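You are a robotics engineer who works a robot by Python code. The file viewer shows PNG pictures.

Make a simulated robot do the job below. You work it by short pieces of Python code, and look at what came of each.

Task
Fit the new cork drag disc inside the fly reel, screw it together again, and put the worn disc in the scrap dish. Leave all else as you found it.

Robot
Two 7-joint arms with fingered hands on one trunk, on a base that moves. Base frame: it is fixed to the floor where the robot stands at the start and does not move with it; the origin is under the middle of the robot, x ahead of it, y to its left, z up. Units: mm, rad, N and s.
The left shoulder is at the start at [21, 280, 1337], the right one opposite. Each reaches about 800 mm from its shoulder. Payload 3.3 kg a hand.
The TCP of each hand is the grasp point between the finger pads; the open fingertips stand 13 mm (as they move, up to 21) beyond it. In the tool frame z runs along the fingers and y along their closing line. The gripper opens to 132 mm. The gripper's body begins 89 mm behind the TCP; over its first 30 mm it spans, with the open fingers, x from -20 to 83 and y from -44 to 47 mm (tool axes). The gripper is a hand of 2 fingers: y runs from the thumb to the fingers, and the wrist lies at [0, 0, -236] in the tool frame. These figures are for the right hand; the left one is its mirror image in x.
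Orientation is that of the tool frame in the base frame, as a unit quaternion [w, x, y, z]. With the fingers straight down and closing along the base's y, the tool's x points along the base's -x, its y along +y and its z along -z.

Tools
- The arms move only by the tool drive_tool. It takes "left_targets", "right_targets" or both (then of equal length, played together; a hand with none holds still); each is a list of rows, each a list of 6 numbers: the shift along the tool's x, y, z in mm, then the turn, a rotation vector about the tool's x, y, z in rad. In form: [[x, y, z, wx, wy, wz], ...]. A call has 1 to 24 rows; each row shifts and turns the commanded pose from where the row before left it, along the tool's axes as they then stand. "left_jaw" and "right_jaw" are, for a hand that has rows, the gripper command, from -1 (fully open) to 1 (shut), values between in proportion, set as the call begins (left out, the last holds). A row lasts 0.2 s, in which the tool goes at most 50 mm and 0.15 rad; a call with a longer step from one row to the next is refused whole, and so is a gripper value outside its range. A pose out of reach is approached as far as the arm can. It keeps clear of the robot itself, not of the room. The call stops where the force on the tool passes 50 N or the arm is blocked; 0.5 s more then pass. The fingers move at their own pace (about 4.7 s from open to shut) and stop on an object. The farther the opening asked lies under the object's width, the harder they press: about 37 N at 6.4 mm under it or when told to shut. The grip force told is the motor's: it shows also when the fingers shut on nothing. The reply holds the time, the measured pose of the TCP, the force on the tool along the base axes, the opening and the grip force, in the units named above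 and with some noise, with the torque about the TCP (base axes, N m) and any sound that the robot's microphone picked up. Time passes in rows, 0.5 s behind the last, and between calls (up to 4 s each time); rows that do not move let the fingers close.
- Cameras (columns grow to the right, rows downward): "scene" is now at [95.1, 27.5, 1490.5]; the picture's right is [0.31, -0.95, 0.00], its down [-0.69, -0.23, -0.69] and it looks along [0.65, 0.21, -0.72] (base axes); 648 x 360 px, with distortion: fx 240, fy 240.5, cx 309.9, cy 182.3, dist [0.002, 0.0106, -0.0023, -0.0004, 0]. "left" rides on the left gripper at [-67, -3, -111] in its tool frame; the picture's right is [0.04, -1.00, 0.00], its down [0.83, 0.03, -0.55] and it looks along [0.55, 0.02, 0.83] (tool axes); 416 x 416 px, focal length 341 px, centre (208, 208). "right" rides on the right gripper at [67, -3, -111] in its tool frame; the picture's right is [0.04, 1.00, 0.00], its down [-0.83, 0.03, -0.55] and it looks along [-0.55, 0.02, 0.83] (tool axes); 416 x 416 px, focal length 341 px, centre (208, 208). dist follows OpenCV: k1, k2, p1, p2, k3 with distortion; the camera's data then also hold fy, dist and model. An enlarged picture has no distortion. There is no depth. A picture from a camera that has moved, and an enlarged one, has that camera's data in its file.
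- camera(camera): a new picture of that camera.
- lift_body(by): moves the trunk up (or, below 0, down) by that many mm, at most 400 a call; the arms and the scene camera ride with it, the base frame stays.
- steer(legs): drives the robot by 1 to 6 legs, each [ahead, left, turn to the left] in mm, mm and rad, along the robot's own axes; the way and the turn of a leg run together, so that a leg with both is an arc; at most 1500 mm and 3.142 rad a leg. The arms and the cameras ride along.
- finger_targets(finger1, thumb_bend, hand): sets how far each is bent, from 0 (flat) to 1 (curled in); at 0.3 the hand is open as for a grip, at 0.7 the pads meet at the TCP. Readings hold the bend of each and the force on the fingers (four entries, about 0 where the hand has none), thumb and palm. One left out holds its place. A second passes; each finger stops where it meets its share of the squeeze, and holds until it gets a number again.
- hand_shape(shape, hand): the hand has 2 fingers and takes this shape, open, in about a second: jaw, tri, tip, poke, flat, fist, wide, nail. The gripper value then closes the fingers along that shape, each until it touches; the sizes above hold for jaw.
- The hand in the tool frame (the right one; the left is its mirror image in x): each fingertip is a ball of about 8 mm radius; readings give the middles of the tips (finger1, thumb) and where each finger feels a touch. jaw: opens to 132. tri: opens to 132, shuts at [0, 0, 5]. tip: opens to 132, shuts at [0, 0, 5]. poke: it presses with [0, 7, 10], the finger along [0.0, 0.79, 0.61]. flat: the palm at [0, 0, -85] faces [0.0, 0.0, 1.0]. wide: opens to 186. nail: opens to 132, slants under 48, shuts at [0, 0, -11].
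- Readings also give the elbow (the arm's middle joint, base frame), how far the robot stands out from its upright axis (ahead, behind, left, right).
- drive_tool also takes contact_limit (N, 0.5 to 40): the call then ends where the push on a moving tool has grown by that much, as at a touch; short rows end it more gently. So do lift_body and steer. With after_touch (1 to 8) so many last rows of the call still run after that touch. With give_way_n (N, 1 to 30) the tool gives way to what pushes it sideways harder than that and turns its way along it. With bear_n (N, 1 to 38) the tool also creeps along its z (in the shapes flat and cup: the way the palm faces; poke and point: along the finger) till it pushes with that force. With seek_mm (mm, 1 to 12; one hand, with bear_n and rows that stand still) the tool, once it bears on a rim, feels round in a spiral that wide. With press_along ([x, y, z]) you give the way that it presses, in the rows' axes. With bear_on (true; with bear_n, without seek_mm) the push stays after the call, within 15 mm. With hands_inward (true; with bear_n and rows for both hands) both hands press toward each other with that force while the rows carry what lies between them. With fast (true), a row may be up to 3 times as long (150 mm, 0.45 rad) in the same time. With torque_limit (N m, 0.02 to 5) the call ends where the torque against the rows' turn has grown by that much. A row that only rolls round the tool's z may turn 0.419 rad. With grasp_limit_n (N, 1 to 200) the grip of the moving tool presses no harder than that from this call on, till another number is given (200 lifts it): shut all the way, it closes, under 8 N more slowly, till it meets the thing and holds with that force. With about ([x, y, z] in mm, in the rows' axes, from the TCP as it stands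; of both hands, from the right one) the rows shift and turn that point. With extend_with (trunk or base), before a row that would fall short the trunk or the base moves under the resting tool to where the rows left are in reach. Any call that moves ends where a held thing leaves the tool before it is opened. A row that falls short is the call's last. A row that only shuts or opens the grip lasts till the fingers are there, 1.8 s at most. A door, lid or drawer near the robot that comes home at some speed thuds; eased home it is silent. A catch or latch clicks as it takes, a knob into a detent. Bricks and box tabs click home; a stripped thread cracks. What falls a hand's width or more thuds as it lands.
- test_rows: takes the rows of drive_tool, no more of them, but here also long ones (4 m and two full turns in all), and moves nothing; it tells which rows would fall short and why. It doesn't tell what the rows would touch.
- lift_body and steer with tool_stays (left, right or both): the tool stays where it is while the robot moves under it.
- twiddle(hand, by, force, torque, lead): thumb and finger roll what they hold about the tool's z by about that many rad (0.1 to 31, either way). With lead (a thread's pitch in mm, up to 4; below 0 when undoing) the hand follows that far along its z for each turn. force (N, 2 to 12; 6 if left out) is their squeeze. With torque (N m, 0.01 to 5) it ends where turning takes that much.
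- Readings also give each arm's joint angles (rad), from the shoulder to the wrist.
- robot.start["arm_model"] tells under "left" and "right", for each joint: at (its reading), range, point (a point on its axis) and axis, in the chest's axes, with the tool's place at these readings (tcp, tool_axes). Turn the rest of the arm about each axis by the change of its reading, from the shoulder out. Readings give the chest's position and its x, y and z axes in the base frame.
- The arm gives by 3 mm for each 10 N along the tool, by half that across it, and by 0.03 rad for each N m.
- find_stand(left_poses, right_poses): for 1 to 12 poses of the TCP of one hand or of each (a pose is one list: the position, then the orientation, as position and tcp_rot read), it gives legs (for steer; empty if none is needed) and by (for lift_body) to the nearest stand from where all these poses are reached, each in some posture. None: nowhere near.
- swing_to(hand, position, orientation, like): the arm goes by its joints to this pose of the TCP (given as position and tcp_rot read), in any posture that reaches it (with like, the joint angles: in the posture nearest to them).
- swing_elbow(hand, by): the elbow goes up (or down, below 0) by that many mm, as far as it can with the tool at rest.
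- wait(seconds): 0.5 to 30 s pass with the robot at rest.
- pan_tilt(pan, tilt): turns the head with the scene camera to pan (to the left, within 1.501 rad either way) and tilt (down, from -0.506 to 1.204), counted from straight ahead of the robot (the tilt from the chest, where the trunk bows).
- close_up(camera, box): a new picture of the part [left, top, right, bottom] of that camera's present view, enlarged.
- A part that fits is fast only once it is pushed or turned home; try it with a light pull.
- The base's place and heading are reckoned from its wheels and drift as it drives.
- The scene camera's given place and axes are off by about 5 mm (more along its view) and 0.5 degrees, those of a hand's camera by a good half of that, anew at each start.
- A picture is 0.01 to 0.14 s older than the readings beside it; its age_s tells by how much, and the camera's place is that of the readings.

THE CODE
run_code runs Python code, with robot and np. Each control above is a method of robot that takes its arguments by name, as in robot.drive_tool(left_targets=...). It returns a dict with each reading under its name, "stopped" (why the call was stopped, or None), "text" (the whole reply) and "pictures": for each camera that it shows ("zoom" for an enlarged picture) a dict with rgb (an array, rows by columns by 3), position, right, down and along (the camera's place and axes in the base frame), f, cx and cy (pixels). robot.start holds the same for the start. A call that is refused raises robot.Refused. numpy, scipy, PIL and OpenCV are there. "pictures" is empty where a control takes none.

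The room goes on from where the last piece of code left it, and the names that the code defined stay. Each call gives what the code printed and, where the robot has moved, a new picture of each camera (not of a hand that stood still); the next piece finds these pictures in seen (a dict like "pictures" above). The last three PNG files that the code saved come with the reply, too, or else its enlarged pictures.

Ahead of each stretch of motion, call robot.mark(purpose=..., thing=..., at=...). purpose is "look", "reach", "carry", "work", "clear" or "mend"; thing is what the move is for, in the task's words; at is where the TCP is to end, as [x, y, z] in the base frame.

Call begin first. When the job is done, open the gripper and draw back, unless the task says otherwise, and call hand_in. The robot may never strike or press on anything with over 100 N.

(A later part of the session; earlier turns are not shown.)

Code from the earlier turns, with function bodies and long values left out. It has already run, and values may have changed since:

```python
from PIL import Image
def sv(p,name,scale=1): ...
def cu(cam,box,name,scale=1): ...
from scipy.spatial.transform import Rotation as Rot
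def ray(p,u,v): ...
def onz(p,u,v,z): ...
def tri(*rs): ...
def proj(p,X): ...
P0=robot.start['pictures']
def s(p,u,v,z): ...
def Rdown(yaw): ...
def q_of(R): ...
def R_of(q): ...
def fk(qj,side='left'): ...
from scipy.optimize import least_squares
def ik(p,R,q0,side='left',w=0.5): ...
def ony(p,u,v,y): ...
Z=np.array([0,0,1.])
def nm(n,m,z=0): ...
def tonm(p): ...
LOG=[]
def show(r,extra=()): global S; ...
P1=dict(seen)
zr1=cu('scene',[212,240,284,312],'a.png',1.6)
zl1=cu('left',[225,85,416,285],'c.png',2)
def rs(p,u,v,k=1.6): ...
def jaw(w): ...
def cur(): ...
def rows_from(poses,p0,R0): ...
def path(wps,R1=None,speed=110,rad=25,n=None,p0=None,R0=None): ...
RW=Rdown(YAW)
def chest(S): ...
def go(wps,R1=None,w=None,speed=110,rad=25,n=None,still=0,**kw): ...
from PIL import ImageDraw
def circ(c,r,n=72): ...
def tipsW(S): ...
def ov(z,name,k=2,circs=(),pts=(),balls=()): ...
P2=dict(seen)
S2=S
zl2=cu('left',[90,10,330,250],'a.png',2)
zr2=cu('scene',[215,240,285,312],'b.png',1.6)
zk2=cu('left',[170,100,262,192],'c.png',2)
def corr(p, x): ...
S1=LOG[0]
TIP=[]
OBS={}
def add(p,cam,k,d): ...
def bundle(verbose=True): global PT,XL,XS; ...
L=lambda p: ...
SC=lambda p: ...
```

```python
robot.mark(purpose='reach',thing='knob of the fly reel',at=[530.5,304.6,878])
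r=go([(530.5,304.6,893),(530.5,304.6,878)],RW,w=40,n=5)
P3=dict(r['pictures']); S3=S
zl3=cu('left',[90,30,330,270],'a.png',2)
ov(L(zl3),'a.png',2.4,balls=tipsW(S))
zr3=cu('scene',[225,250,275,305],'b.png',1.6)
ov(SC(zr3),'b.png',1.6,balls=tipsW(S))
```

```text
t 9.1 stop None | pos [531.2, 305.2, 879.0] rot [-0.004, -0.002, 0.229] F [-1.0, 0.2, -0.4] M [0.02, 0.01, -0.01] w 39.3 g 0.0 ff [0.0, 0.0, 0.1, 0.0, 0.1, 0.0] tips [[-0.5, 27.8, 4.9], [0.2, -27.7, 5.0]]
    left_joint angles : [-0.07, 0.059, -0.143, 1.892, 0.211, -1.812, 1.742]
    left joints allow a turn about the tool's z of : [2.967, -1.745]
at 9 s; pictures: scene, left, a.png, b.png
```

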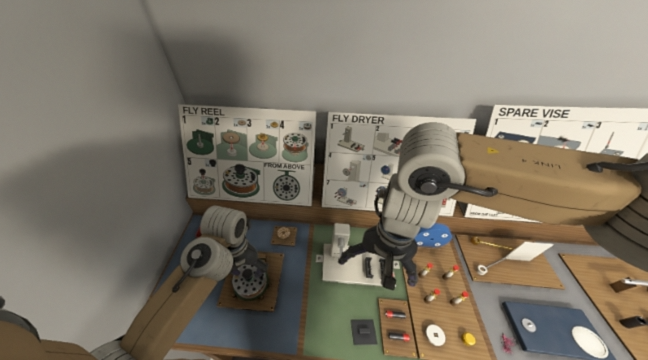

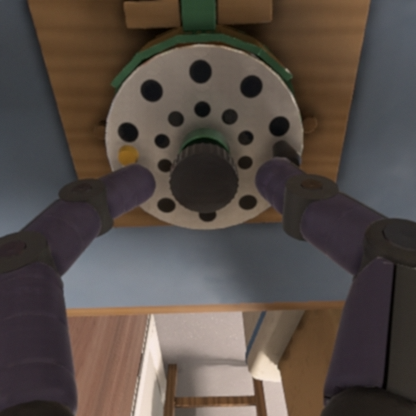

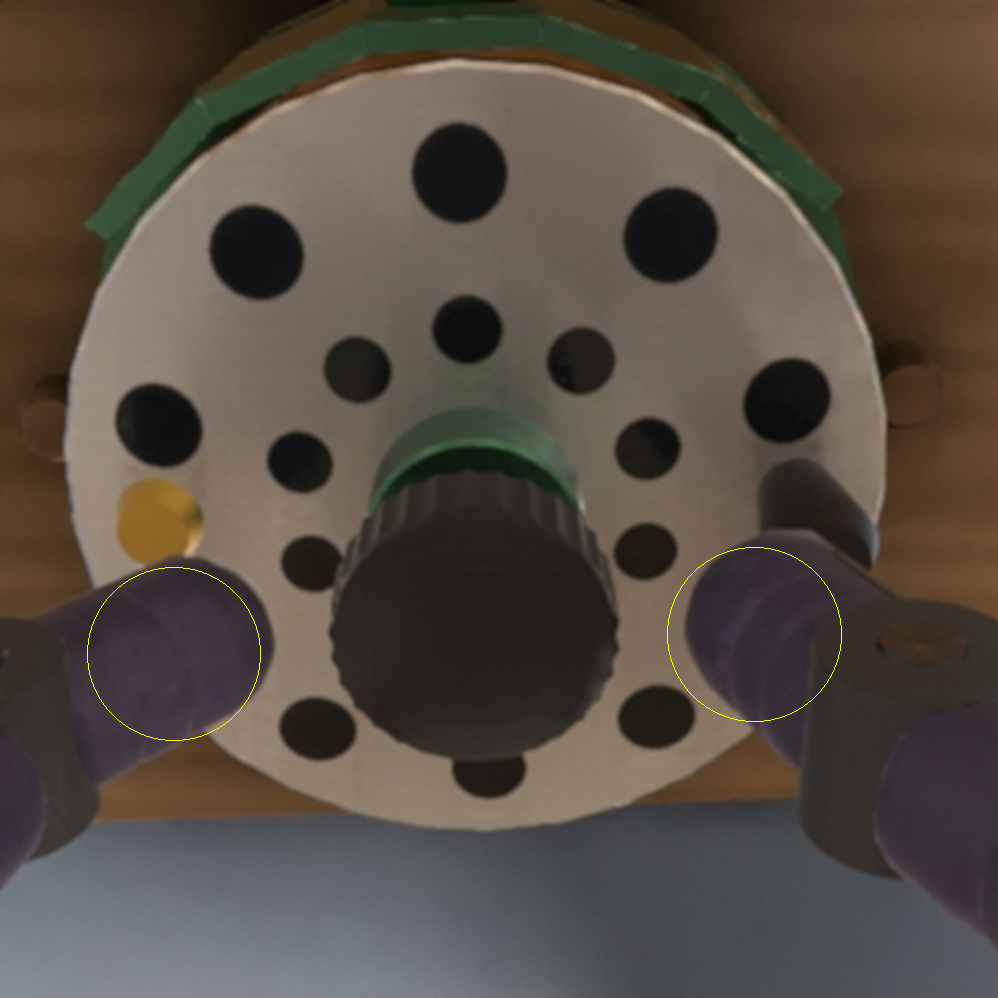

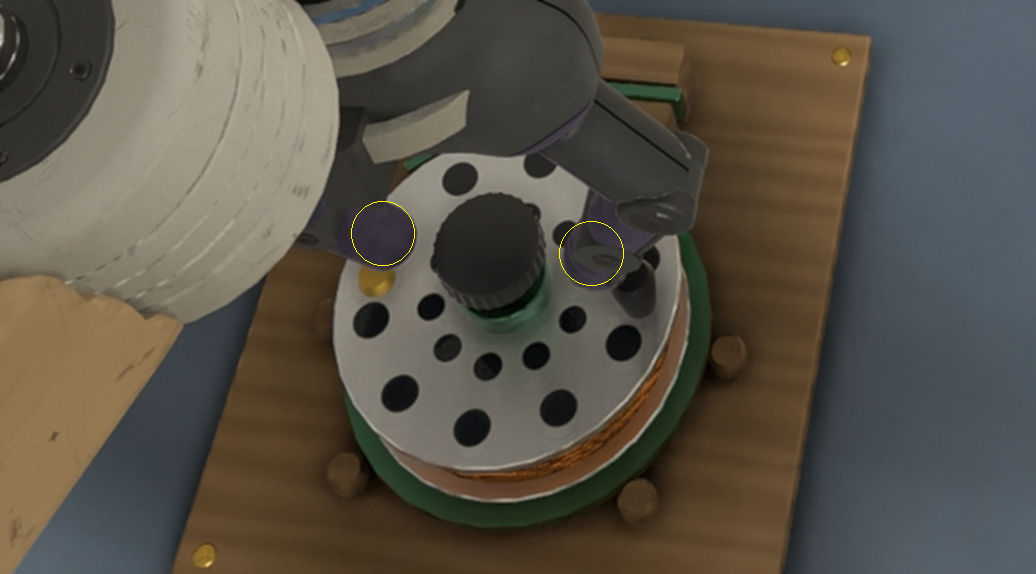

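```python
np.set_printoptions(precision=4)
for i in range(4):
    r=robot.camera(camera='left'); p=r['pictures']['left']; print(p['position'],p['right'],p['along'])
print(r.keys(), r['text'])
for SS,p in [(robot.start,P0['left']),(S1,P1['left']),(S2,P2['left']),(S2,zl2),(S3,P3['left']),(S3,zl3)]:
    R=R_of(SS['left_tcp_rot']); print(R.inv().apply(p['position']-np.array(SS['left_position'])),R.inv().apply(p['right']),R.inv().apply(p['along']))
np.set_printoptions(precision=2)
```

```text
[595.8 317.1 990.9] [ 0.1859 -0.9826  0.004 ] [-0.5403 -0.1056 -0.8348]
[595.8 317.1 990.9] [ 0.1859 -0.9826  0.004 ] [-0.5403 -0.1056 -0.8348]
[595.8 317.1 990.9] [ 0.1859 -0.9826  0.004 ] [-0.5403 -0.1056 -0.8348]
[595.8 317.1 990.9] [ 0.1859 -0.9826  0.004 ] [-0.5403 -0.1056 -0.8348]
dict_keys(['stopped', 'text', 'taken', 'pictures']) taken
Traceback (most recent call last):
  File "code20", line 5, in <module>
    for SS,p in [(robot.start,P0['left']),(S1,P1['left']),(S2,P2['left']),(S2,zl2),(S3,P3['left']),(S3,zl3)]:
                                                                                       ~~^^^^^^^^
KeyError: 'left'
at 9 s; pictures: none, as the robot has not moved
```

```python
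P3={'left':p}
for SS,p in [(robot.start,P0['left']),(S1,P1['left']),(S1,zl1),(S2,P2['left']),(S2,zl2),(S3,P3['left']),(S3,zl3)]:
    R=R_of(SS['left_tcp_rot']); print(p['position'],R.inv().apply(p['position']-np.array(SS['left_position'])),R.inv().apply(p['right']),R.inv().apply(p['along']))
np.set_printoptions(precision=2)
print(S3['text'])
```

```text
[ 441.3  384.4 1029.6] [ -66.1   -2.  -113.1] [ 0.0395 -0.9993  0.0002] [0.5538 0.0221 0.8324]
[ 674.8  420.3 1028.9] [ -66.3765   -3.3235 -111.8266] [ 0.0402 -0.9992 -0.    ] [0.5521 0.0223 0.8335]
[ 674.8  420.3 1028.9] [ -66.3765   -3.3235 -111.8266] [ 0.0402 -0.9992 -0.    ] [0.5521 0.0223 0.8335]
[ 594.3  321.2 1020.6] [ -64.8822   -2.6702 -113.3236] [ 0.0421 -0.9992  0.0036] [0.553  0.0263 0.8329]
[ 594.3  321.2 1020.6] [ -64.8822   -2.6702 -113.3236] [ 0.0421 -0.9992  0.0036] [0.553  0.0263 0.8329]
[595.8 317.1 990.9] [ -65.7874   -3.5195 -111.7856] [ 0.0416 -0.9992  0.0001] [0.5515 0.0231 0.8339]
[595.8 317.1 990.9] [ -65.7874   -3.5195 -111.7856] [ 0.0416 -0.9992  0.0001] [0.5515 0.0231 0.8339]
t: 9.1
left_position: [531.2, 305.2, 879.0]
left_tcp_rot: [0.001, -0.114, 0.993, -0.002]
left_ft_force: [-1.0, 0.2, -0.4]
left_moment: [0.02, 0.01, -0.01]
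left_grip_width: 39.3
left_grasp_force: 0.0
left_shape: tip
left_bend: [0.58, 0.58]
left_finger forces: [0.0, 0.0, 0.1, 0.0, 0.1, 0.0]
left_fingertips: [[-0.5, 27.8, 4.9], [0.2, -27.7, 5.0]]
left_joint angles: [-0.07, 0.059, -0.143, 1.892, 0.211, -1.812, 1.742]
left_elbow: [263.3, 331.7, 1080.3]
right_position: [577.1, -7.4, 1020.0]
right_tcp_rot: [-0.001, 0.0, 1.0, -0.001]
right_ft_force: [-0.7, -0.7, -0.1]
right_moment: [0.0, 0.01, 0.01]
right_grip_width: 132.0
right_grasp_force: 0.1
right_shape: jaw
right_bend: [0.3, 0.3]
right_finger forces: [0.0, 0.1, 0.0, 0.1, 0.1, 0.0]
right_fingertips: [[0.1, 73.6, 6.1], [-0.5, -73.7, 5.1]]
right_joint angles: [1.517, -0.042, -1.681, 1.494, -1.459, -0.049, 1.538]
right_elbow: [544.4, -205.8, 1350.1]
left joints allow a turn about the tool's z of: [2.967, -1.745]
trunk travel left (down, up): [-653.0, 108.0]
robot x, y, heading: [232.4, 37.8, 0.001]
stands out: [391.0, 284.0, 344.0, 333.0]
chest position: [238.2, 38.1, 1371.8]
chest axes: [[1.0, 0.0006, -0.0049], [-0.0006, 1.0, -0.0008], [0.0049, 0.0008, 1.0]]
head pan, tilt: [0.316, 0.806]
at 9 s; pictures: none, as the robot has not moved
```

```python
MT=np.array([-65.8,-2.9,-112.5])
def camR(p):
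    A=np.array([p['right'],p['down'],p['along']],float).T; U,_,Vt=np.linalg.svd(A); return Rot.from_matrix(U@Vt)
MR=Rot.concatenate([R_of(a['left_tcp_rot']).inv()*camR(p) for a,p in [(robot.start,P0['left']),(S1,zl1),(S2,zl2),(S3,zl3)]]).mean()
def tool_of(p):
    R=camR(p)*MR.inv(); return np.array(p['position'])-R.apply(MT),R
def tipsP(p,y1,y2):
    t,R=tool_of(p); return t+R.apply([[0,y1,5.],[0,y2,5.]])
T1=tipsP(zl1,74,-74.8);T2=tipsP(zl2,34,-34.8);T3=tipsP(zl3,27.7,-28.4)
TIP=[]
for uv in [(200,238),(280,270),(325,325),(342,390),(335,440)]: TIP.append((P1['left'],'L',uv[0]/8,140+uv[1]/8,T1[0],0))
for uv in [(400,147),(320,162),(250,210),(212,275),(203,330)]: TIP.append((P1['left'],'L',346+uv[0]/8,135+uv[1]/8,T1[1],1))
for uv in [(125,643),(170,661),(198,692),(208,730),(200,762),(178,795)]: TIP.append((zl2,'L',uv[0]/2.4,uv[1]/2.4,T2[0],0))
for uv in [(845,610),(800,627),(765,658),(750,698),(756,735)]: TIP.append((zl2,'L',uv[0]/2.4,uv[1]/2.4,T2[1],1))
for uv in [(389,218),(382,237),(364,245),(382,201)]: TIP.append((zr2,'S',uv[0]/1.6,uv[1]/1.6,T2[0],0))
for uv in [(544,238),(551,257),(570,265)]: TIP.append((zr2,'S',uv[0]/1.6,uv[1]/1.6,T2[1],1))
for uv in [(195,556),(238,573),(264,604),(274,642),(266,676),(243,708)]: TIP.append((zl3,'L',uv[0]/2.4,uv[1]/2.4,T3[0],0))
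for uv in [(782,528),(737,545),(700,578),(686,618),(692,655)]: TIP.append((zl3,'L',uv[0]/2.4,uv[1]/2.4,T3[1],1))
add(zl3,'L',2.4,dict(hA=(159,425),hC=(317,728),hZ=(256,252),iZ=(357,370),iA=(300,462),hE=(657,717),hY=(460,172),iF=(646,551),hX=(671,235),hG=(787,400)))
add(zl2,'L',2.4,dict(hX=(693,267),hG=(793,413)))
bundle()
kn=tri(rs(L(zl3),475,630,2.4),rs(L(zk2),418,507,2),rs(SC(zr1),488,230),rs(SC(zr2),495,267)); print(kn)
print(tool_of(zl3)[0],(tool_of(zl3)[1]*Rdown(0).inv()).as_rotvec()*1000)
ov(L(zl3),'a.png',2.4,balls=T3,circs=[(kn[0],13.6)]);ov(SC(zr3),'b.png',1.6,balls=T3,circs=[(kn[0],13.6),(kn[0]-11*Z,13.6)])
```

```text
[ 1.55  0.74 -0.93  3.5  -0.95  8.1  -2.01  6.55  3.04 -1.61 10.4   0.64
  8.28  8.17] cost 47.08146561003263 tip res [ 0.11  0.6   0.12 -0.38 -0.68 -0.85 -0.62 -0.46 -0.3   0.15  0.22 -0.24
 -0.16 -0.13 -0.63 -0.25  0.51 -0.81 -0.19  0.65  0.89  0.35  0.93  0.11
 -0.38 -0.98 -0.31  1.06  0.51  0.52  0.31  0.22 -0.31 -0.37  0.98 -0.97
 -0.69 -0.05  0.31]
sBL [605.02 394.98 807.7 ]
sFL [454.8  361.05 806.67]
hA [534.02 340.3  844.35]
hB [512.21 335.4  844.88]
hC [497.85 318.72 844.36]
i1 [520.27 321.95 844.9 ]
hZ [554.43 331.47 844.68]
iZ [543.87 319.59 843.99]
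iA [532.34 324.51 843.87]
hD [495.39 296.44 846.07]
hE [507.09 277.64 844.96]
hY [565.62 312.39 845.29]
iF [528.94 284.38 845.22]
hX [552.71 280.92 790.13]
hG [538.49 263.62 808.51]
(array([530.53, 304.49, 874.03]), [1.4472709825520975, 1.5404232594790928, 0.34799703350966, 0.1992035326790064])
[531.49 304.58 878.2 ] [ -4.77  -3.45 227.83]
at 9 s; pictures: a.png, b.png
```

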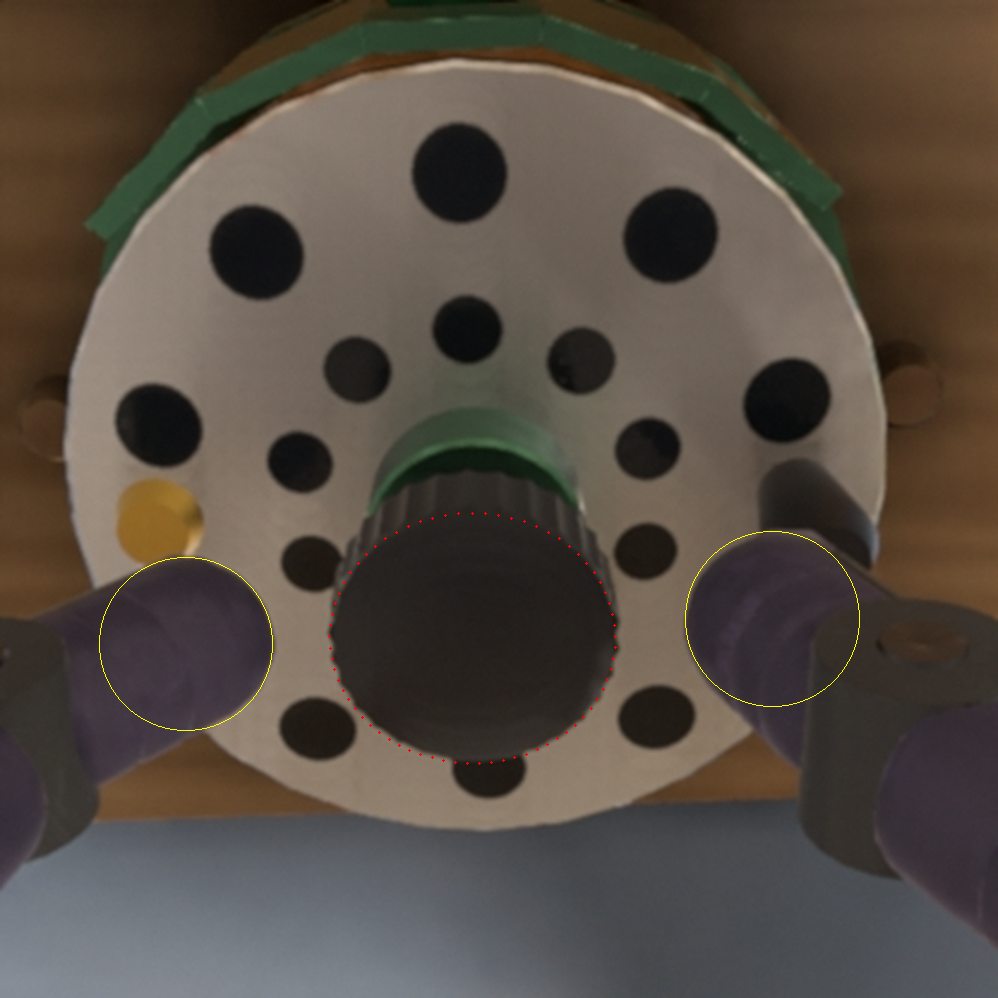

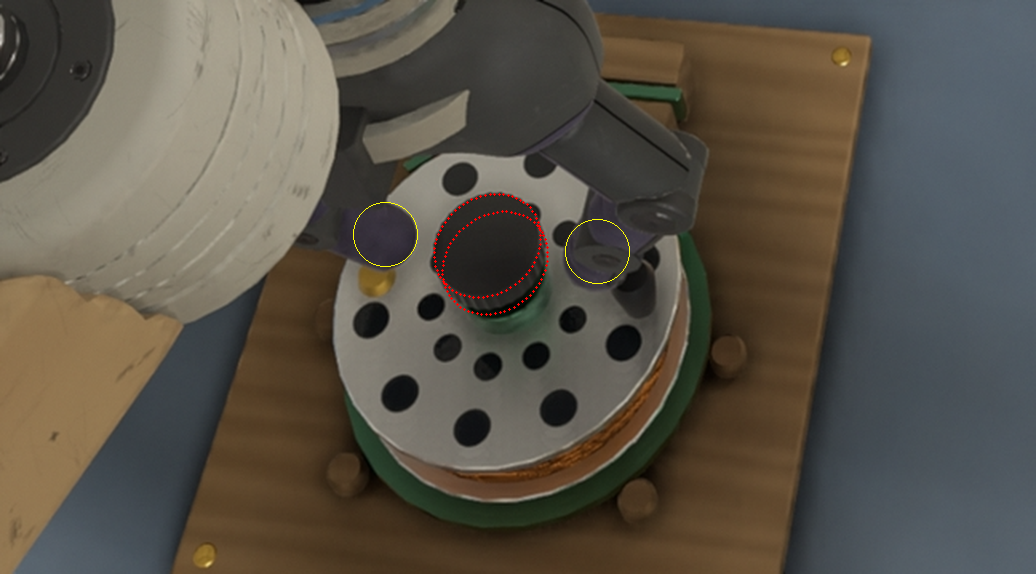

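```python
del OBS['hX'],OBS['hG']; bundle(False)
def rel(d,n=2,w=None,still=0,turn=(0,0,0),**kw):
    # d: shift along N, M, Z
    R=R_of(S['left_tcp_rot']); v=R.inv().apply(nm(*d))/n
    rows=[[float(x) for x in np.r_[v,np.array(turn)/n]]]*n+[[0.]*6]*still
    if w is not None: kw['left_jaw']=jaw(w)
    return show(robot.drive_tool(left_targets=rows,**kw))
def look(box=(90,30,330,270),sbox=(225,250,275,305)):
    a=cu('left',list(box),'a.png',2.4); b=cu('scene',list(sbox),'b.png',1.6); t,R=tool_of(a); print('tool by camera',t,tonm(t),(R*Rdown(0).inv()).as_rotvec()*1000); return a,b
robot.mark(purpose='reach',thing='knob of the fly reel',at=[530.5,305,874.7])
rel((-0.7,0.5,-3.5),w=34)
robot.mark(purpose='work',thing='knob of the fly reel (unscrew)',at=[530.5,305,877])
r=show(robot.twiddle(hand='left',by=-6.28,force=8,lead=-1.5))
zl4,zr4=look()
```

```text
t 10.0 stop None | pos [530.5, 305.0, 874.4] rot [-0.004, -0.004, 0.229] F [-0.4, -1.2, -0.6] M [0.02, -0.01, 0.01] w 35.1 g 0.0 ff [0.0, 0.0, 0.1, 0.1, 0.0, 0.0] tips [[-0.3, 26.5, 5.2], [0.4, -26.1, 5.2]]
    left joints allow a turn about the tool's z of : [2.967, -1.745]
t 43.8 stop None | pos [531.6, 305.3, 877.8] rot [0.01, 0.01, 0.212] F [-0.2, -0.4, 0.5] M [-0.02, -0.02, 0.0] w 30.6 g 0.1 ff [0.1, 0.1, 0.0, 0.0, 0.0, 0.0] tips [[0.5, 24.2, 6.0], [-0.3, -23.5, 4.0]]
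    left_mean force : [0.14, -0.11, -0.3]
    right_mean force : [-0.06, -0.19, 0.16]
    fingers rolled : -6.283
    strokes : 4
tool by camera [530.78 304.57 876.51] [586.61 174.3  876.51] [  7.69  12.57 212.4 ]
at 44 s; pictures: scene, left, a.png, b.png
```

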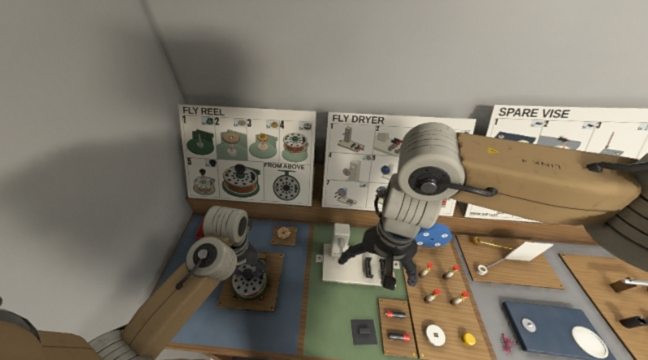

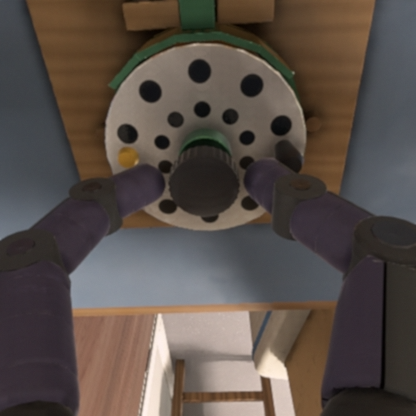

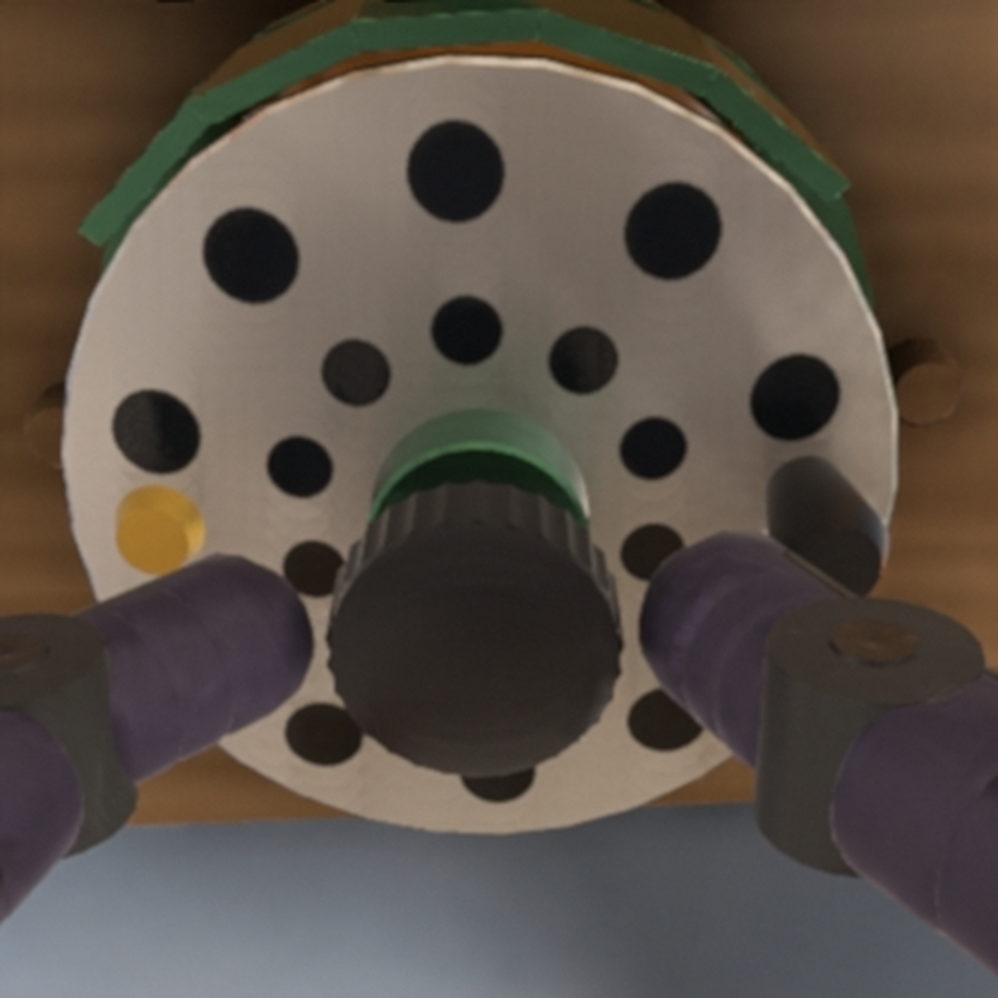

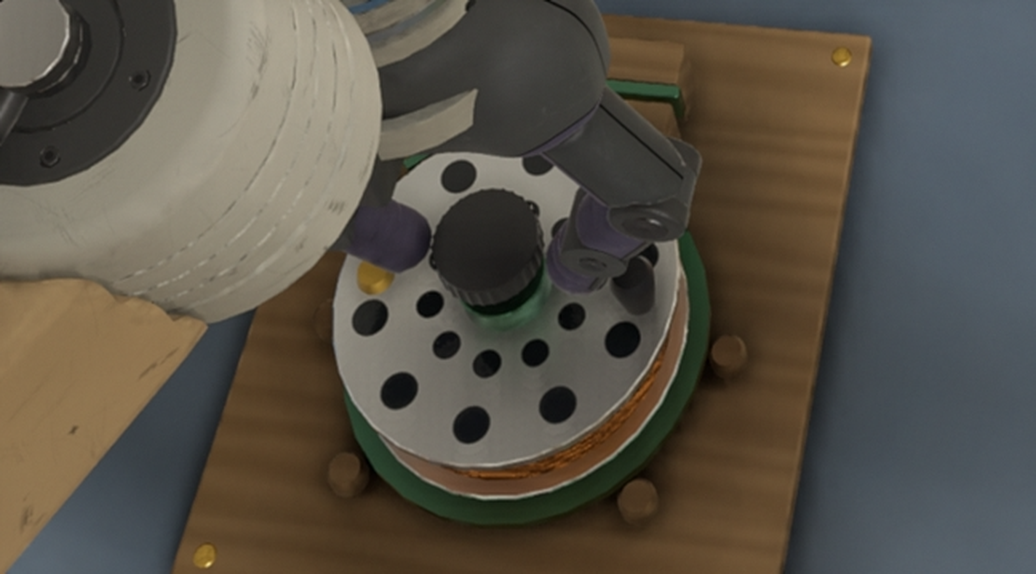

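```python
robot.mark(purpose='work',thing='knob of the fly reel (unscrew)',at=[531,305,881])
r=show(robot.twiddle(hand='left',by=-12.56,force=6,lead=-2.0))
zl5,zr5=look()
```

```text
t 93.5 stop None | pos [531.5, 305.2, 881.2] rot [0.01, 0.018, 0.216] F [0.0, 0.6, 0.1] M [0.04, -0.02, -0.01] w 30.2 g 0.0 ff [0.0, 0.1, 0.0, 0.0, 0.0, 0.1] tips [[1.0, 23.8, 4.7], [-0.3, -23.5, 4.0]]
    left_mean force : [-0.33, -0.02, -0.93]
    right_mean force : [0.02, 0.03, -0.03]
    fingers rolled : -12.566
    strokes : 5
tool by camera [530.86 305.77 882.99] [586.97 175.45 882.99] [ 10.52  15.51 216.58]
at 94 s; pictures: scene, left, a.png, b.png
```

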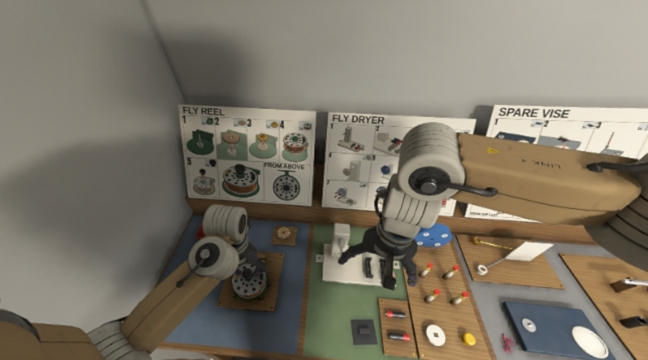

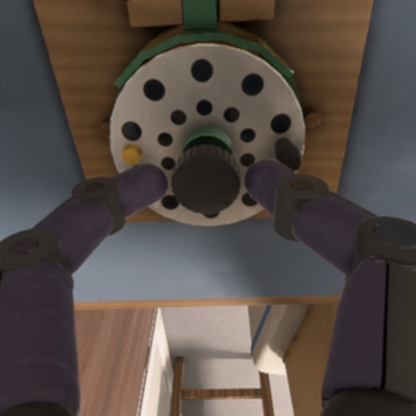

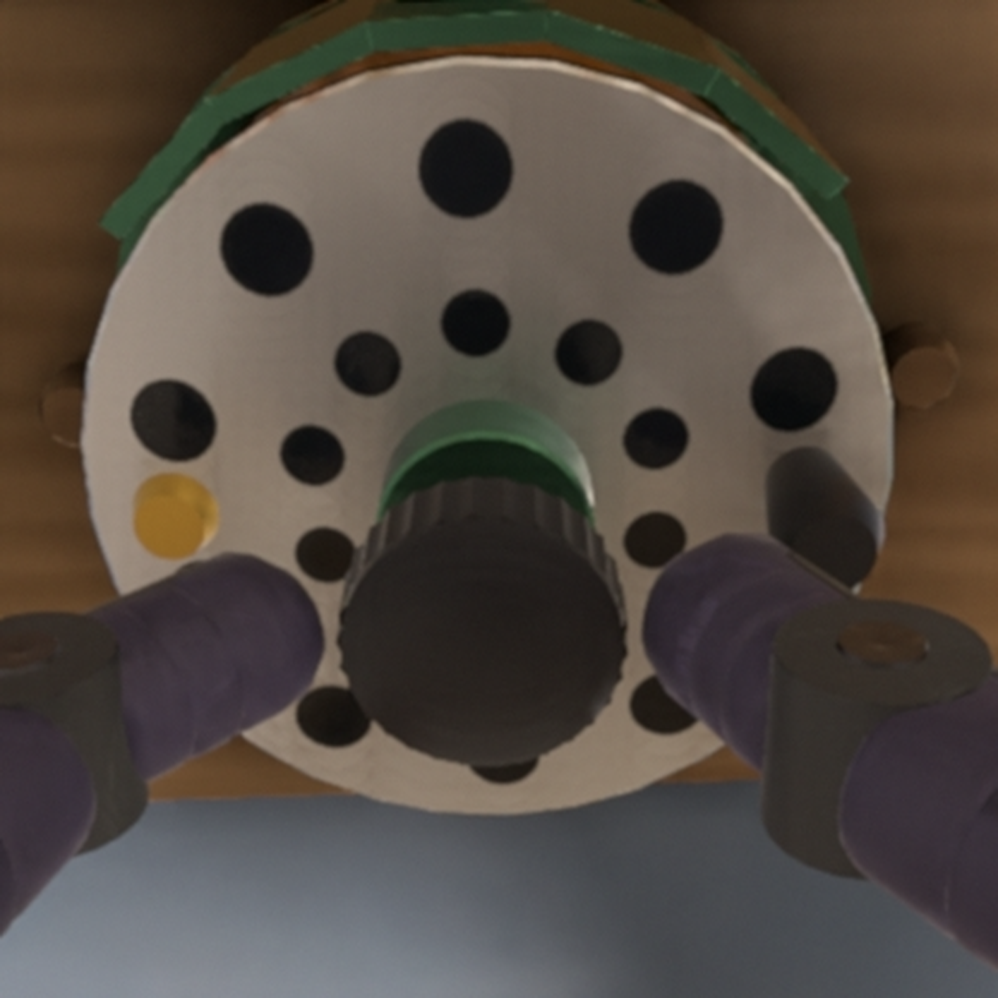

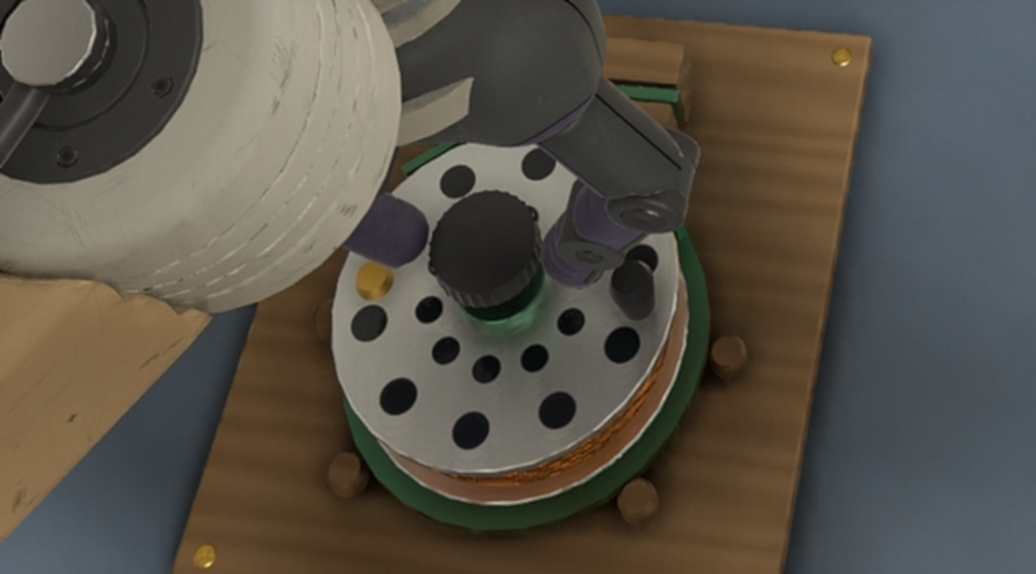

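```python
def fixrot(k=1.0,R1=None):
    R=R_of(S['left_tcp_rot']); return (R.inv()*(R1 or RW)).as_rotvec()*k
robot.mark(purpose='work',thing='knob of the fly reel (unscrew)',at=[530.5,305,880])
rel((-0.7,0,-3.5),turn=fixrot(0.9))
r=show(robot.twiddle(hand='left',by=-12.56,force=6,lead=-1.1))
zl6,zr6=look()
```

```text
t 94.2 stop None | pos [528.7, 305.1, 878.8] rot [0.002, 0.004, 0.233] F [0.0, 0.6, 0.2] M [0.01, -0.02, 0.02] w 31.0 g 0.1 ff [0.1, 0.0, 0.0, 0.0, 0.0, 0.0] tips [[0.3, 23.1, 6.1], [-0.3, -23.5, 4.0]]
    left joints allow a turn about the tool's z of : [4.189, -1.745]
t 120.0 stop it has come off its thread and is still held | pos [530.6, 303.8, 884.1] rot [-0.004, -0.002, 1.633] F [0.2, 0.1, -0.3] M [-0.01, 0.0, 0.01] w 21.5 g 5.3 ff [5.8, 0.0, 0.1, 0.1, 5.9, 0.0] tips [[0.0, 19.4, 4.9], [0.3, -19.2, 5.0]]
    left_touch : [[-0.3, 13.5, 5.2], [0.5, -12.7, 5.6]]
    fingers rolled : -7.679
    strokes : 3
tool by camera [529.42 305.66 883.16] [585.54 175.67 883.16] [  -6.32   -4.73 1632.02]
at 120 s; pictures: scene, left, a.png, b.png
```

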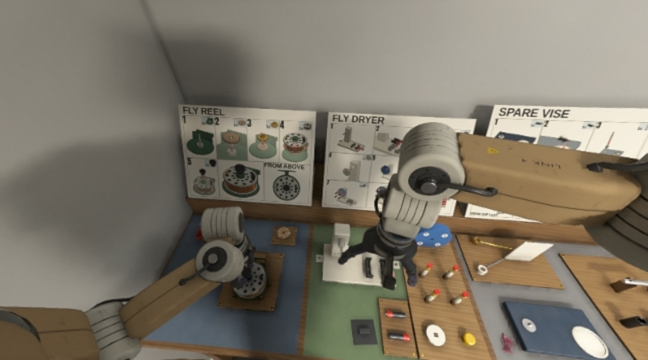

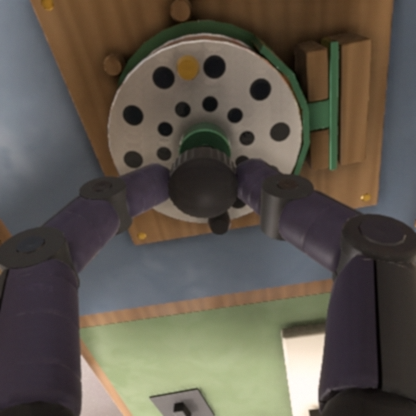

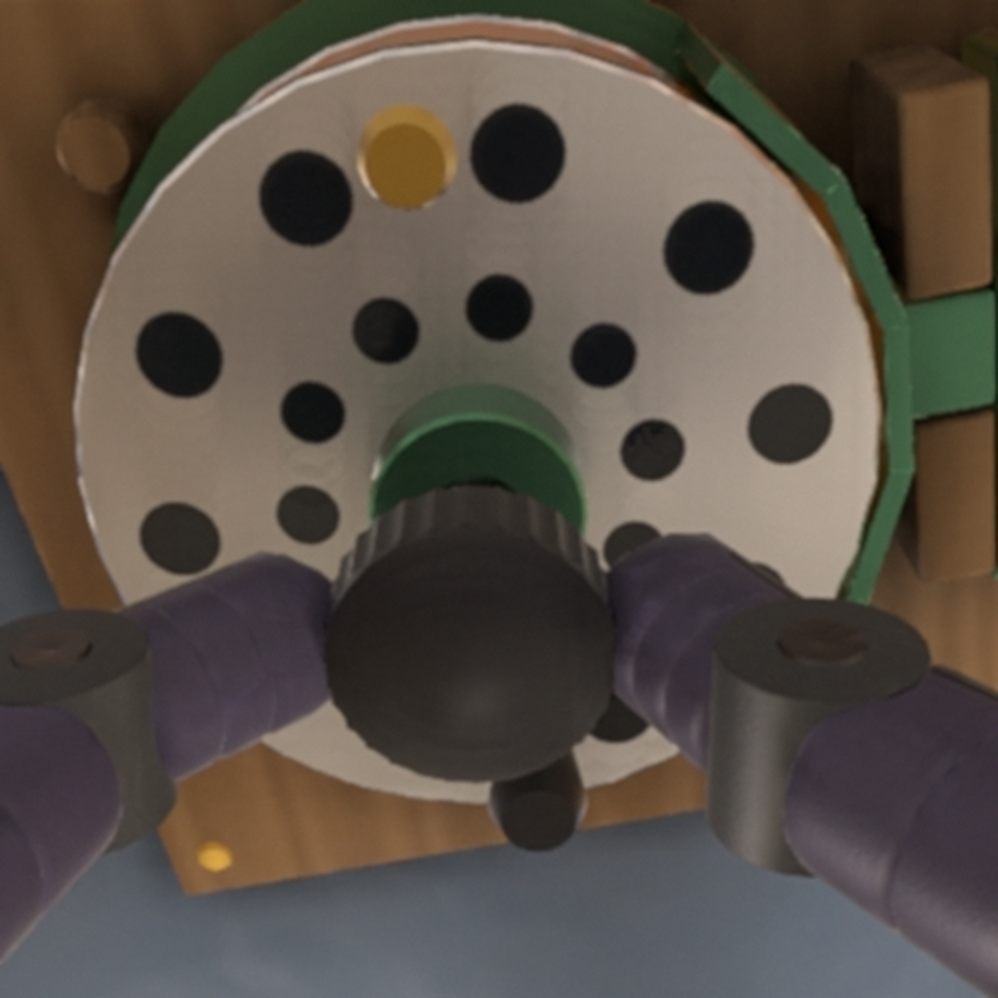

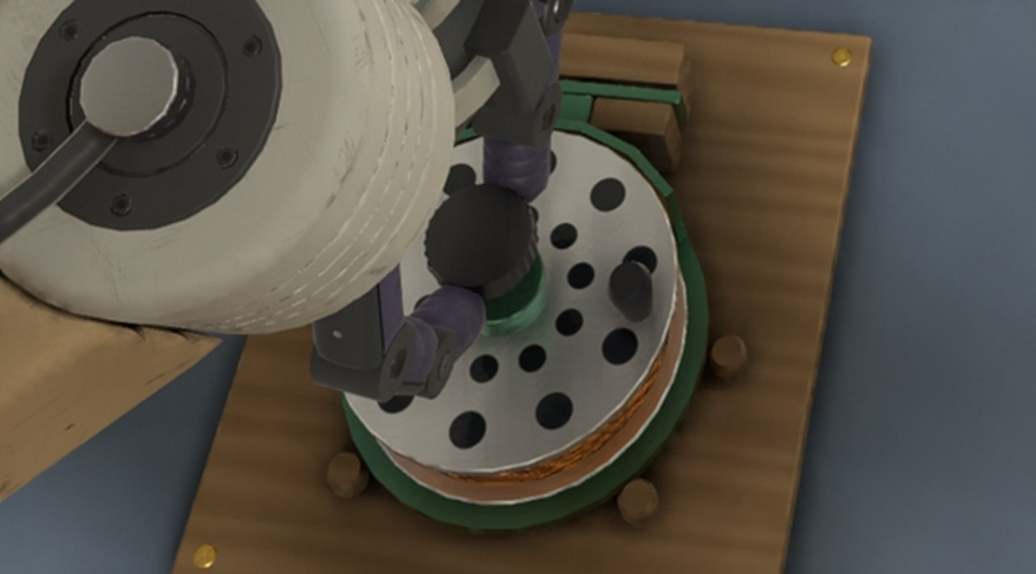

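```python
KP=nm(478,125,0)
robot.mark(purpose='carry',thing='knob (set aside on the mat)',at=list(KP+821*Z))
p,_=cur()
r=go([p+20*Z,KP+903*Z,KP+833*Z],RW,rad=[8,30],n=16)
zl7,zr7=look(sbox=(215,250,300,345))
```

```text
t 123.7 stop None | pos [435.6, 231.8, 833.0] rot [0.002, -0.004, 0.233] F [-0.3, -0.1, -0.1] M [0.03, 0.0, -0.01] w 22.0 g 36.7 ff [34.9, 0.1, 0.0, 0.0, 35.0, 0.0] tips [[0.0, 19.4, 4.9], [0.3, -16.9, 4.3]]
    left_touch : [[0.1, 14.9, 3.9], [0.5, -11.5, 3.2]]
    left_joint angles : [-0.22, 0.236, -0.691, 1.932, 0.642, -1.62, 1.883]
    left joints allow a turn about the tool's z of : [6.109, -1.571]
tool by camera [435.9  230.84 832.21] [477.32 124.37 832.21] [  0.98  -2.87 232.  ]
at 124 s; pictures: scene, left, a.png, b.png
```

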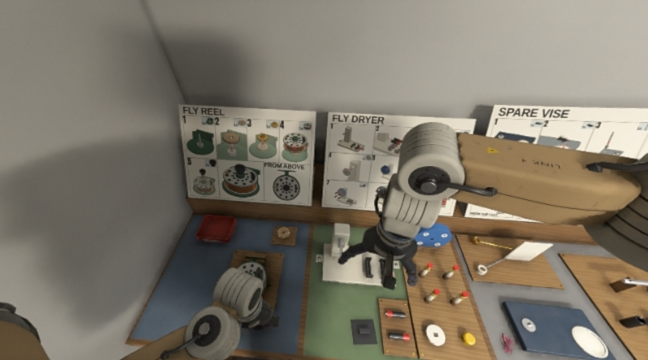

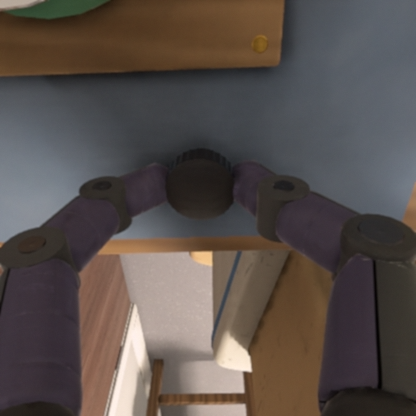

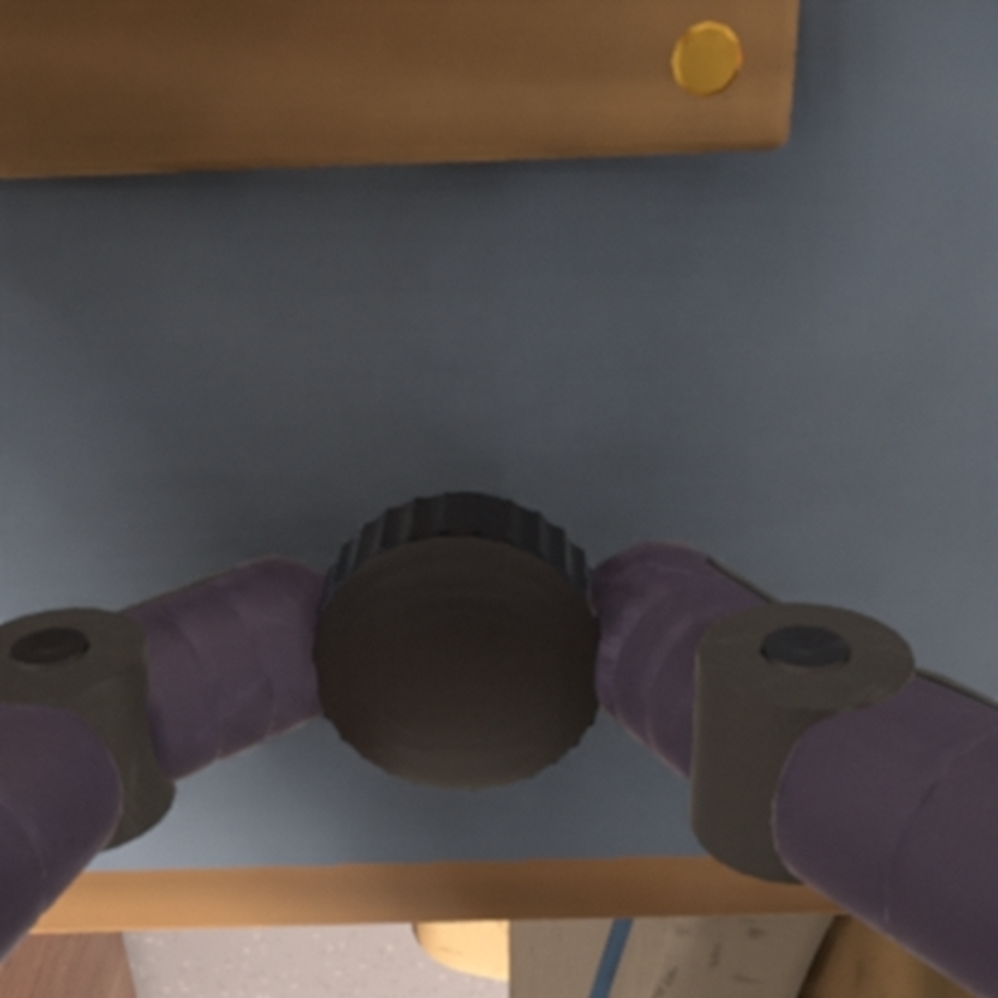

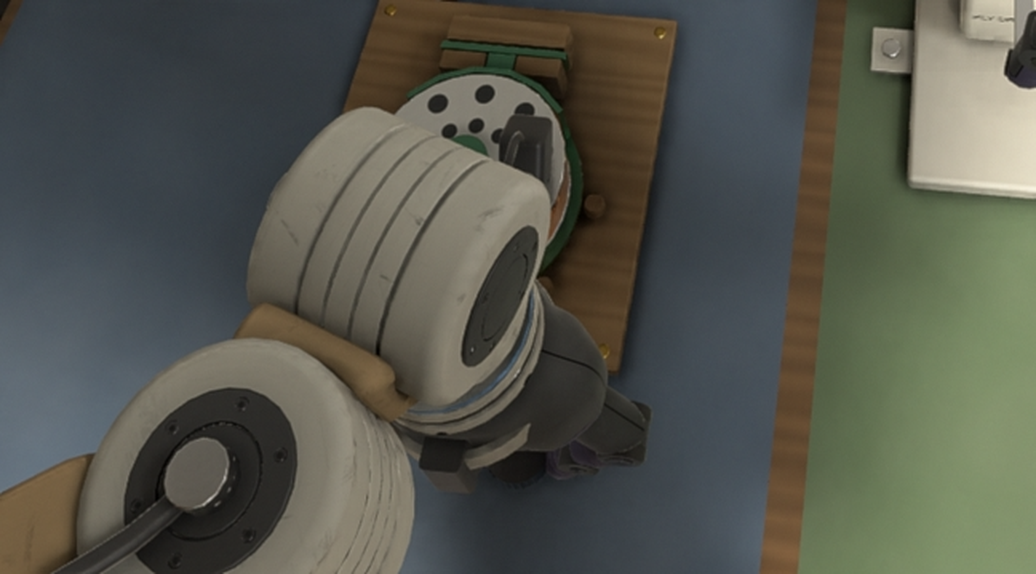

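```python
r=rel((0,0,-21),n=14,contact_limit=2.5,grasp_limit_n=8)
zl8,zr8=look(sbox=(215,250,300,345))
```

```text
t 126.7 stop stopped in row 12 (left hand): the force on the tool changed by as much as was asked; the commanded pose now lies on the row's line, as far along as the tool got | pos [436.2, 232.7, 818.9] rot [0.002, -0.004, 0.233] F [-0.6, -0.3, -0.5] M [0.02, -0.02, 0.0] w 21.8 g 8.1 ff [8.5, 0.0, 0.0, 0.0, 8.4, 0.0] tips [[0.0, 19.4, 4.9], [-0.1, -19.0, 5.1]]
    left_touch : [[0.5, 12.6, 4.9], [0.2, -12.9, 4.7]]
    left joints allow a turn about the tool's z of : [6.283, -1.745]
    stopped in row 12 (left hand) : the force on the tool changed by as much as was asked; the commanded pose now lies on the row's line, as far along as the tool got
tool by camera [437.57 231.83 818.21] [479.16 124.95 818.21] [  0.3   -5.91 233.12]
at 127 s; pictures: scene, left, a.png, b.png
```

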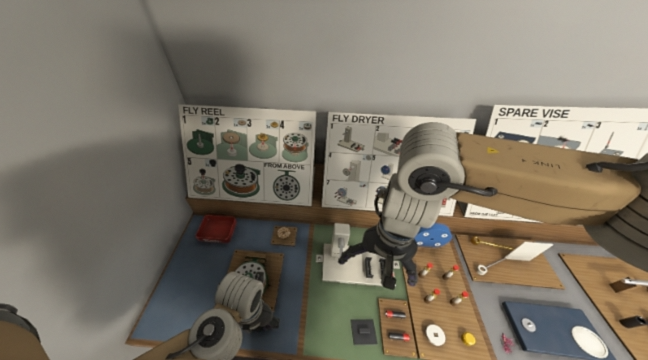

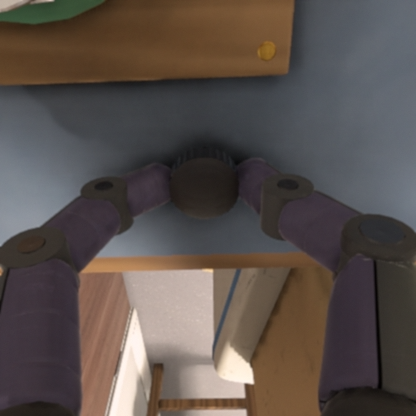

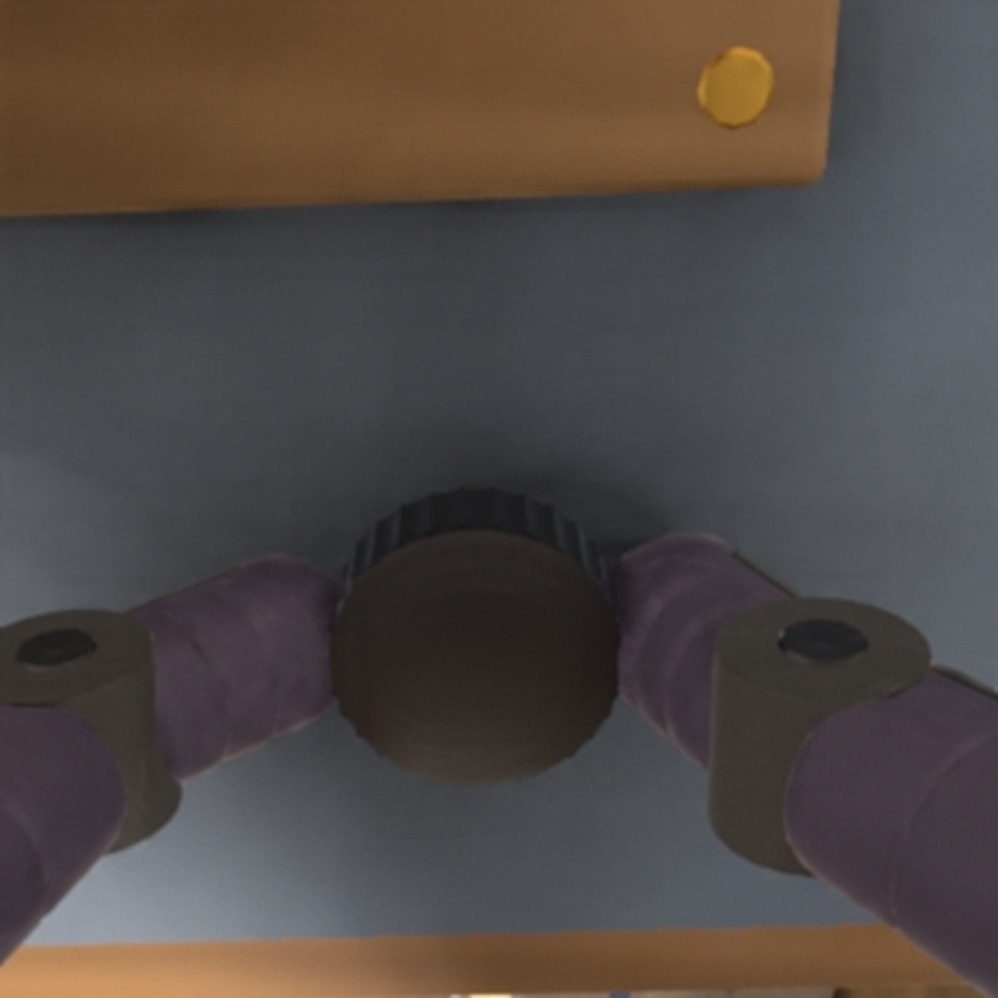

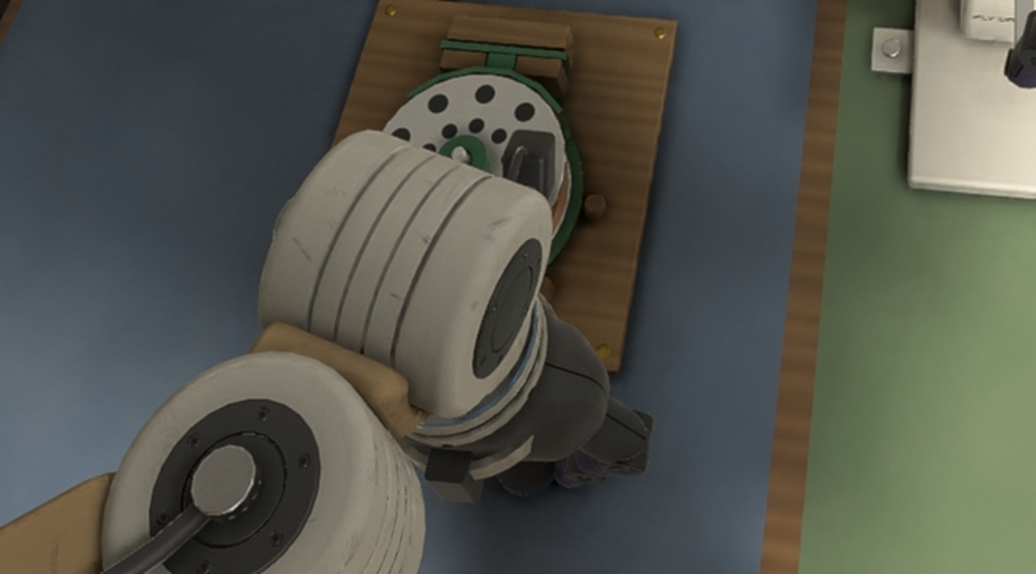

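```python
KNOB_POSE=(np.array([436.6,232.0,818.4]))
C=np.array([530.6,304.5,0])
def fitrz(obs,C=C,z0=840,r0=40):
    def f(x):
        return [np.linalg.norm((onz(p,u,v,x[1])-C)[:2])-x[0] for p,u,v in obs]
    r=least_squares(f,[r0,z0]); return r.x,r.fun
def O(p,k,l): return [(p,u/k,v/k) for u,v in l]
a=SC(zr3)
print('top',fitrz(O(a,1.6,[(334,340),(350,405),(400,452),(480,470),(560,452),(630,400),(670,335),(681,275)])+O(L(zl3),2.4,[(460,58),(64,440),(886,420),(490,830)])))
print('bottom fl',fitrz(O(a,1.6,[(400,469),(440,492),(500,501),(570,484),(640,430),(675,370),(689,315)])))
print('frame',fitrz(O(a,1.6,[(346,400),(380,475),(440,517),(510,527),(590,503),(660,445),(700,370),(710,315),(700,255)])))
print('hub top',fitrz(O(L(zl6),2.4,[(478,412),(371,500),(586,510),(400,443),(555,443)])))
print('hub base',fitrz(O(L(zl6),2.4,[(478,383),(390,425),(568,425)])))
ov(a,'a.png',1.6,circs=[(C+845.5*Z,46),(C+824*Z,46),(C+811*Z,49.5)])
```

```text
top (array([ 46.06, 842.76]), array([-0.02,  0.72,  0.09, -0.57, -0.33, -0.16, -0.03, -0.24,  0.66,
       -0.11,  0.53, -0.55]))
bottom fl (array([ 45.75, 820.9 ]), array([ 0.41,  0.37,  0.29,  0.27, -0.19, -0.75, -0.4 ]))
frame (array([ 49.98, 813.19]), array([-0.15, -0.18, -0.03,  0.18,  0.06, -0.1 , -0.26,  0.14,  0.34]))
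hub top (array([ 12.16, 848.99]), array([ 0.01,  0.7 , -0.64,  0.49, -0.56]))
hub base (array([ 13.02, 842.31]), array([ 0.04,  0.42, -0.46]))
at 127 s; pictures: a.png
```

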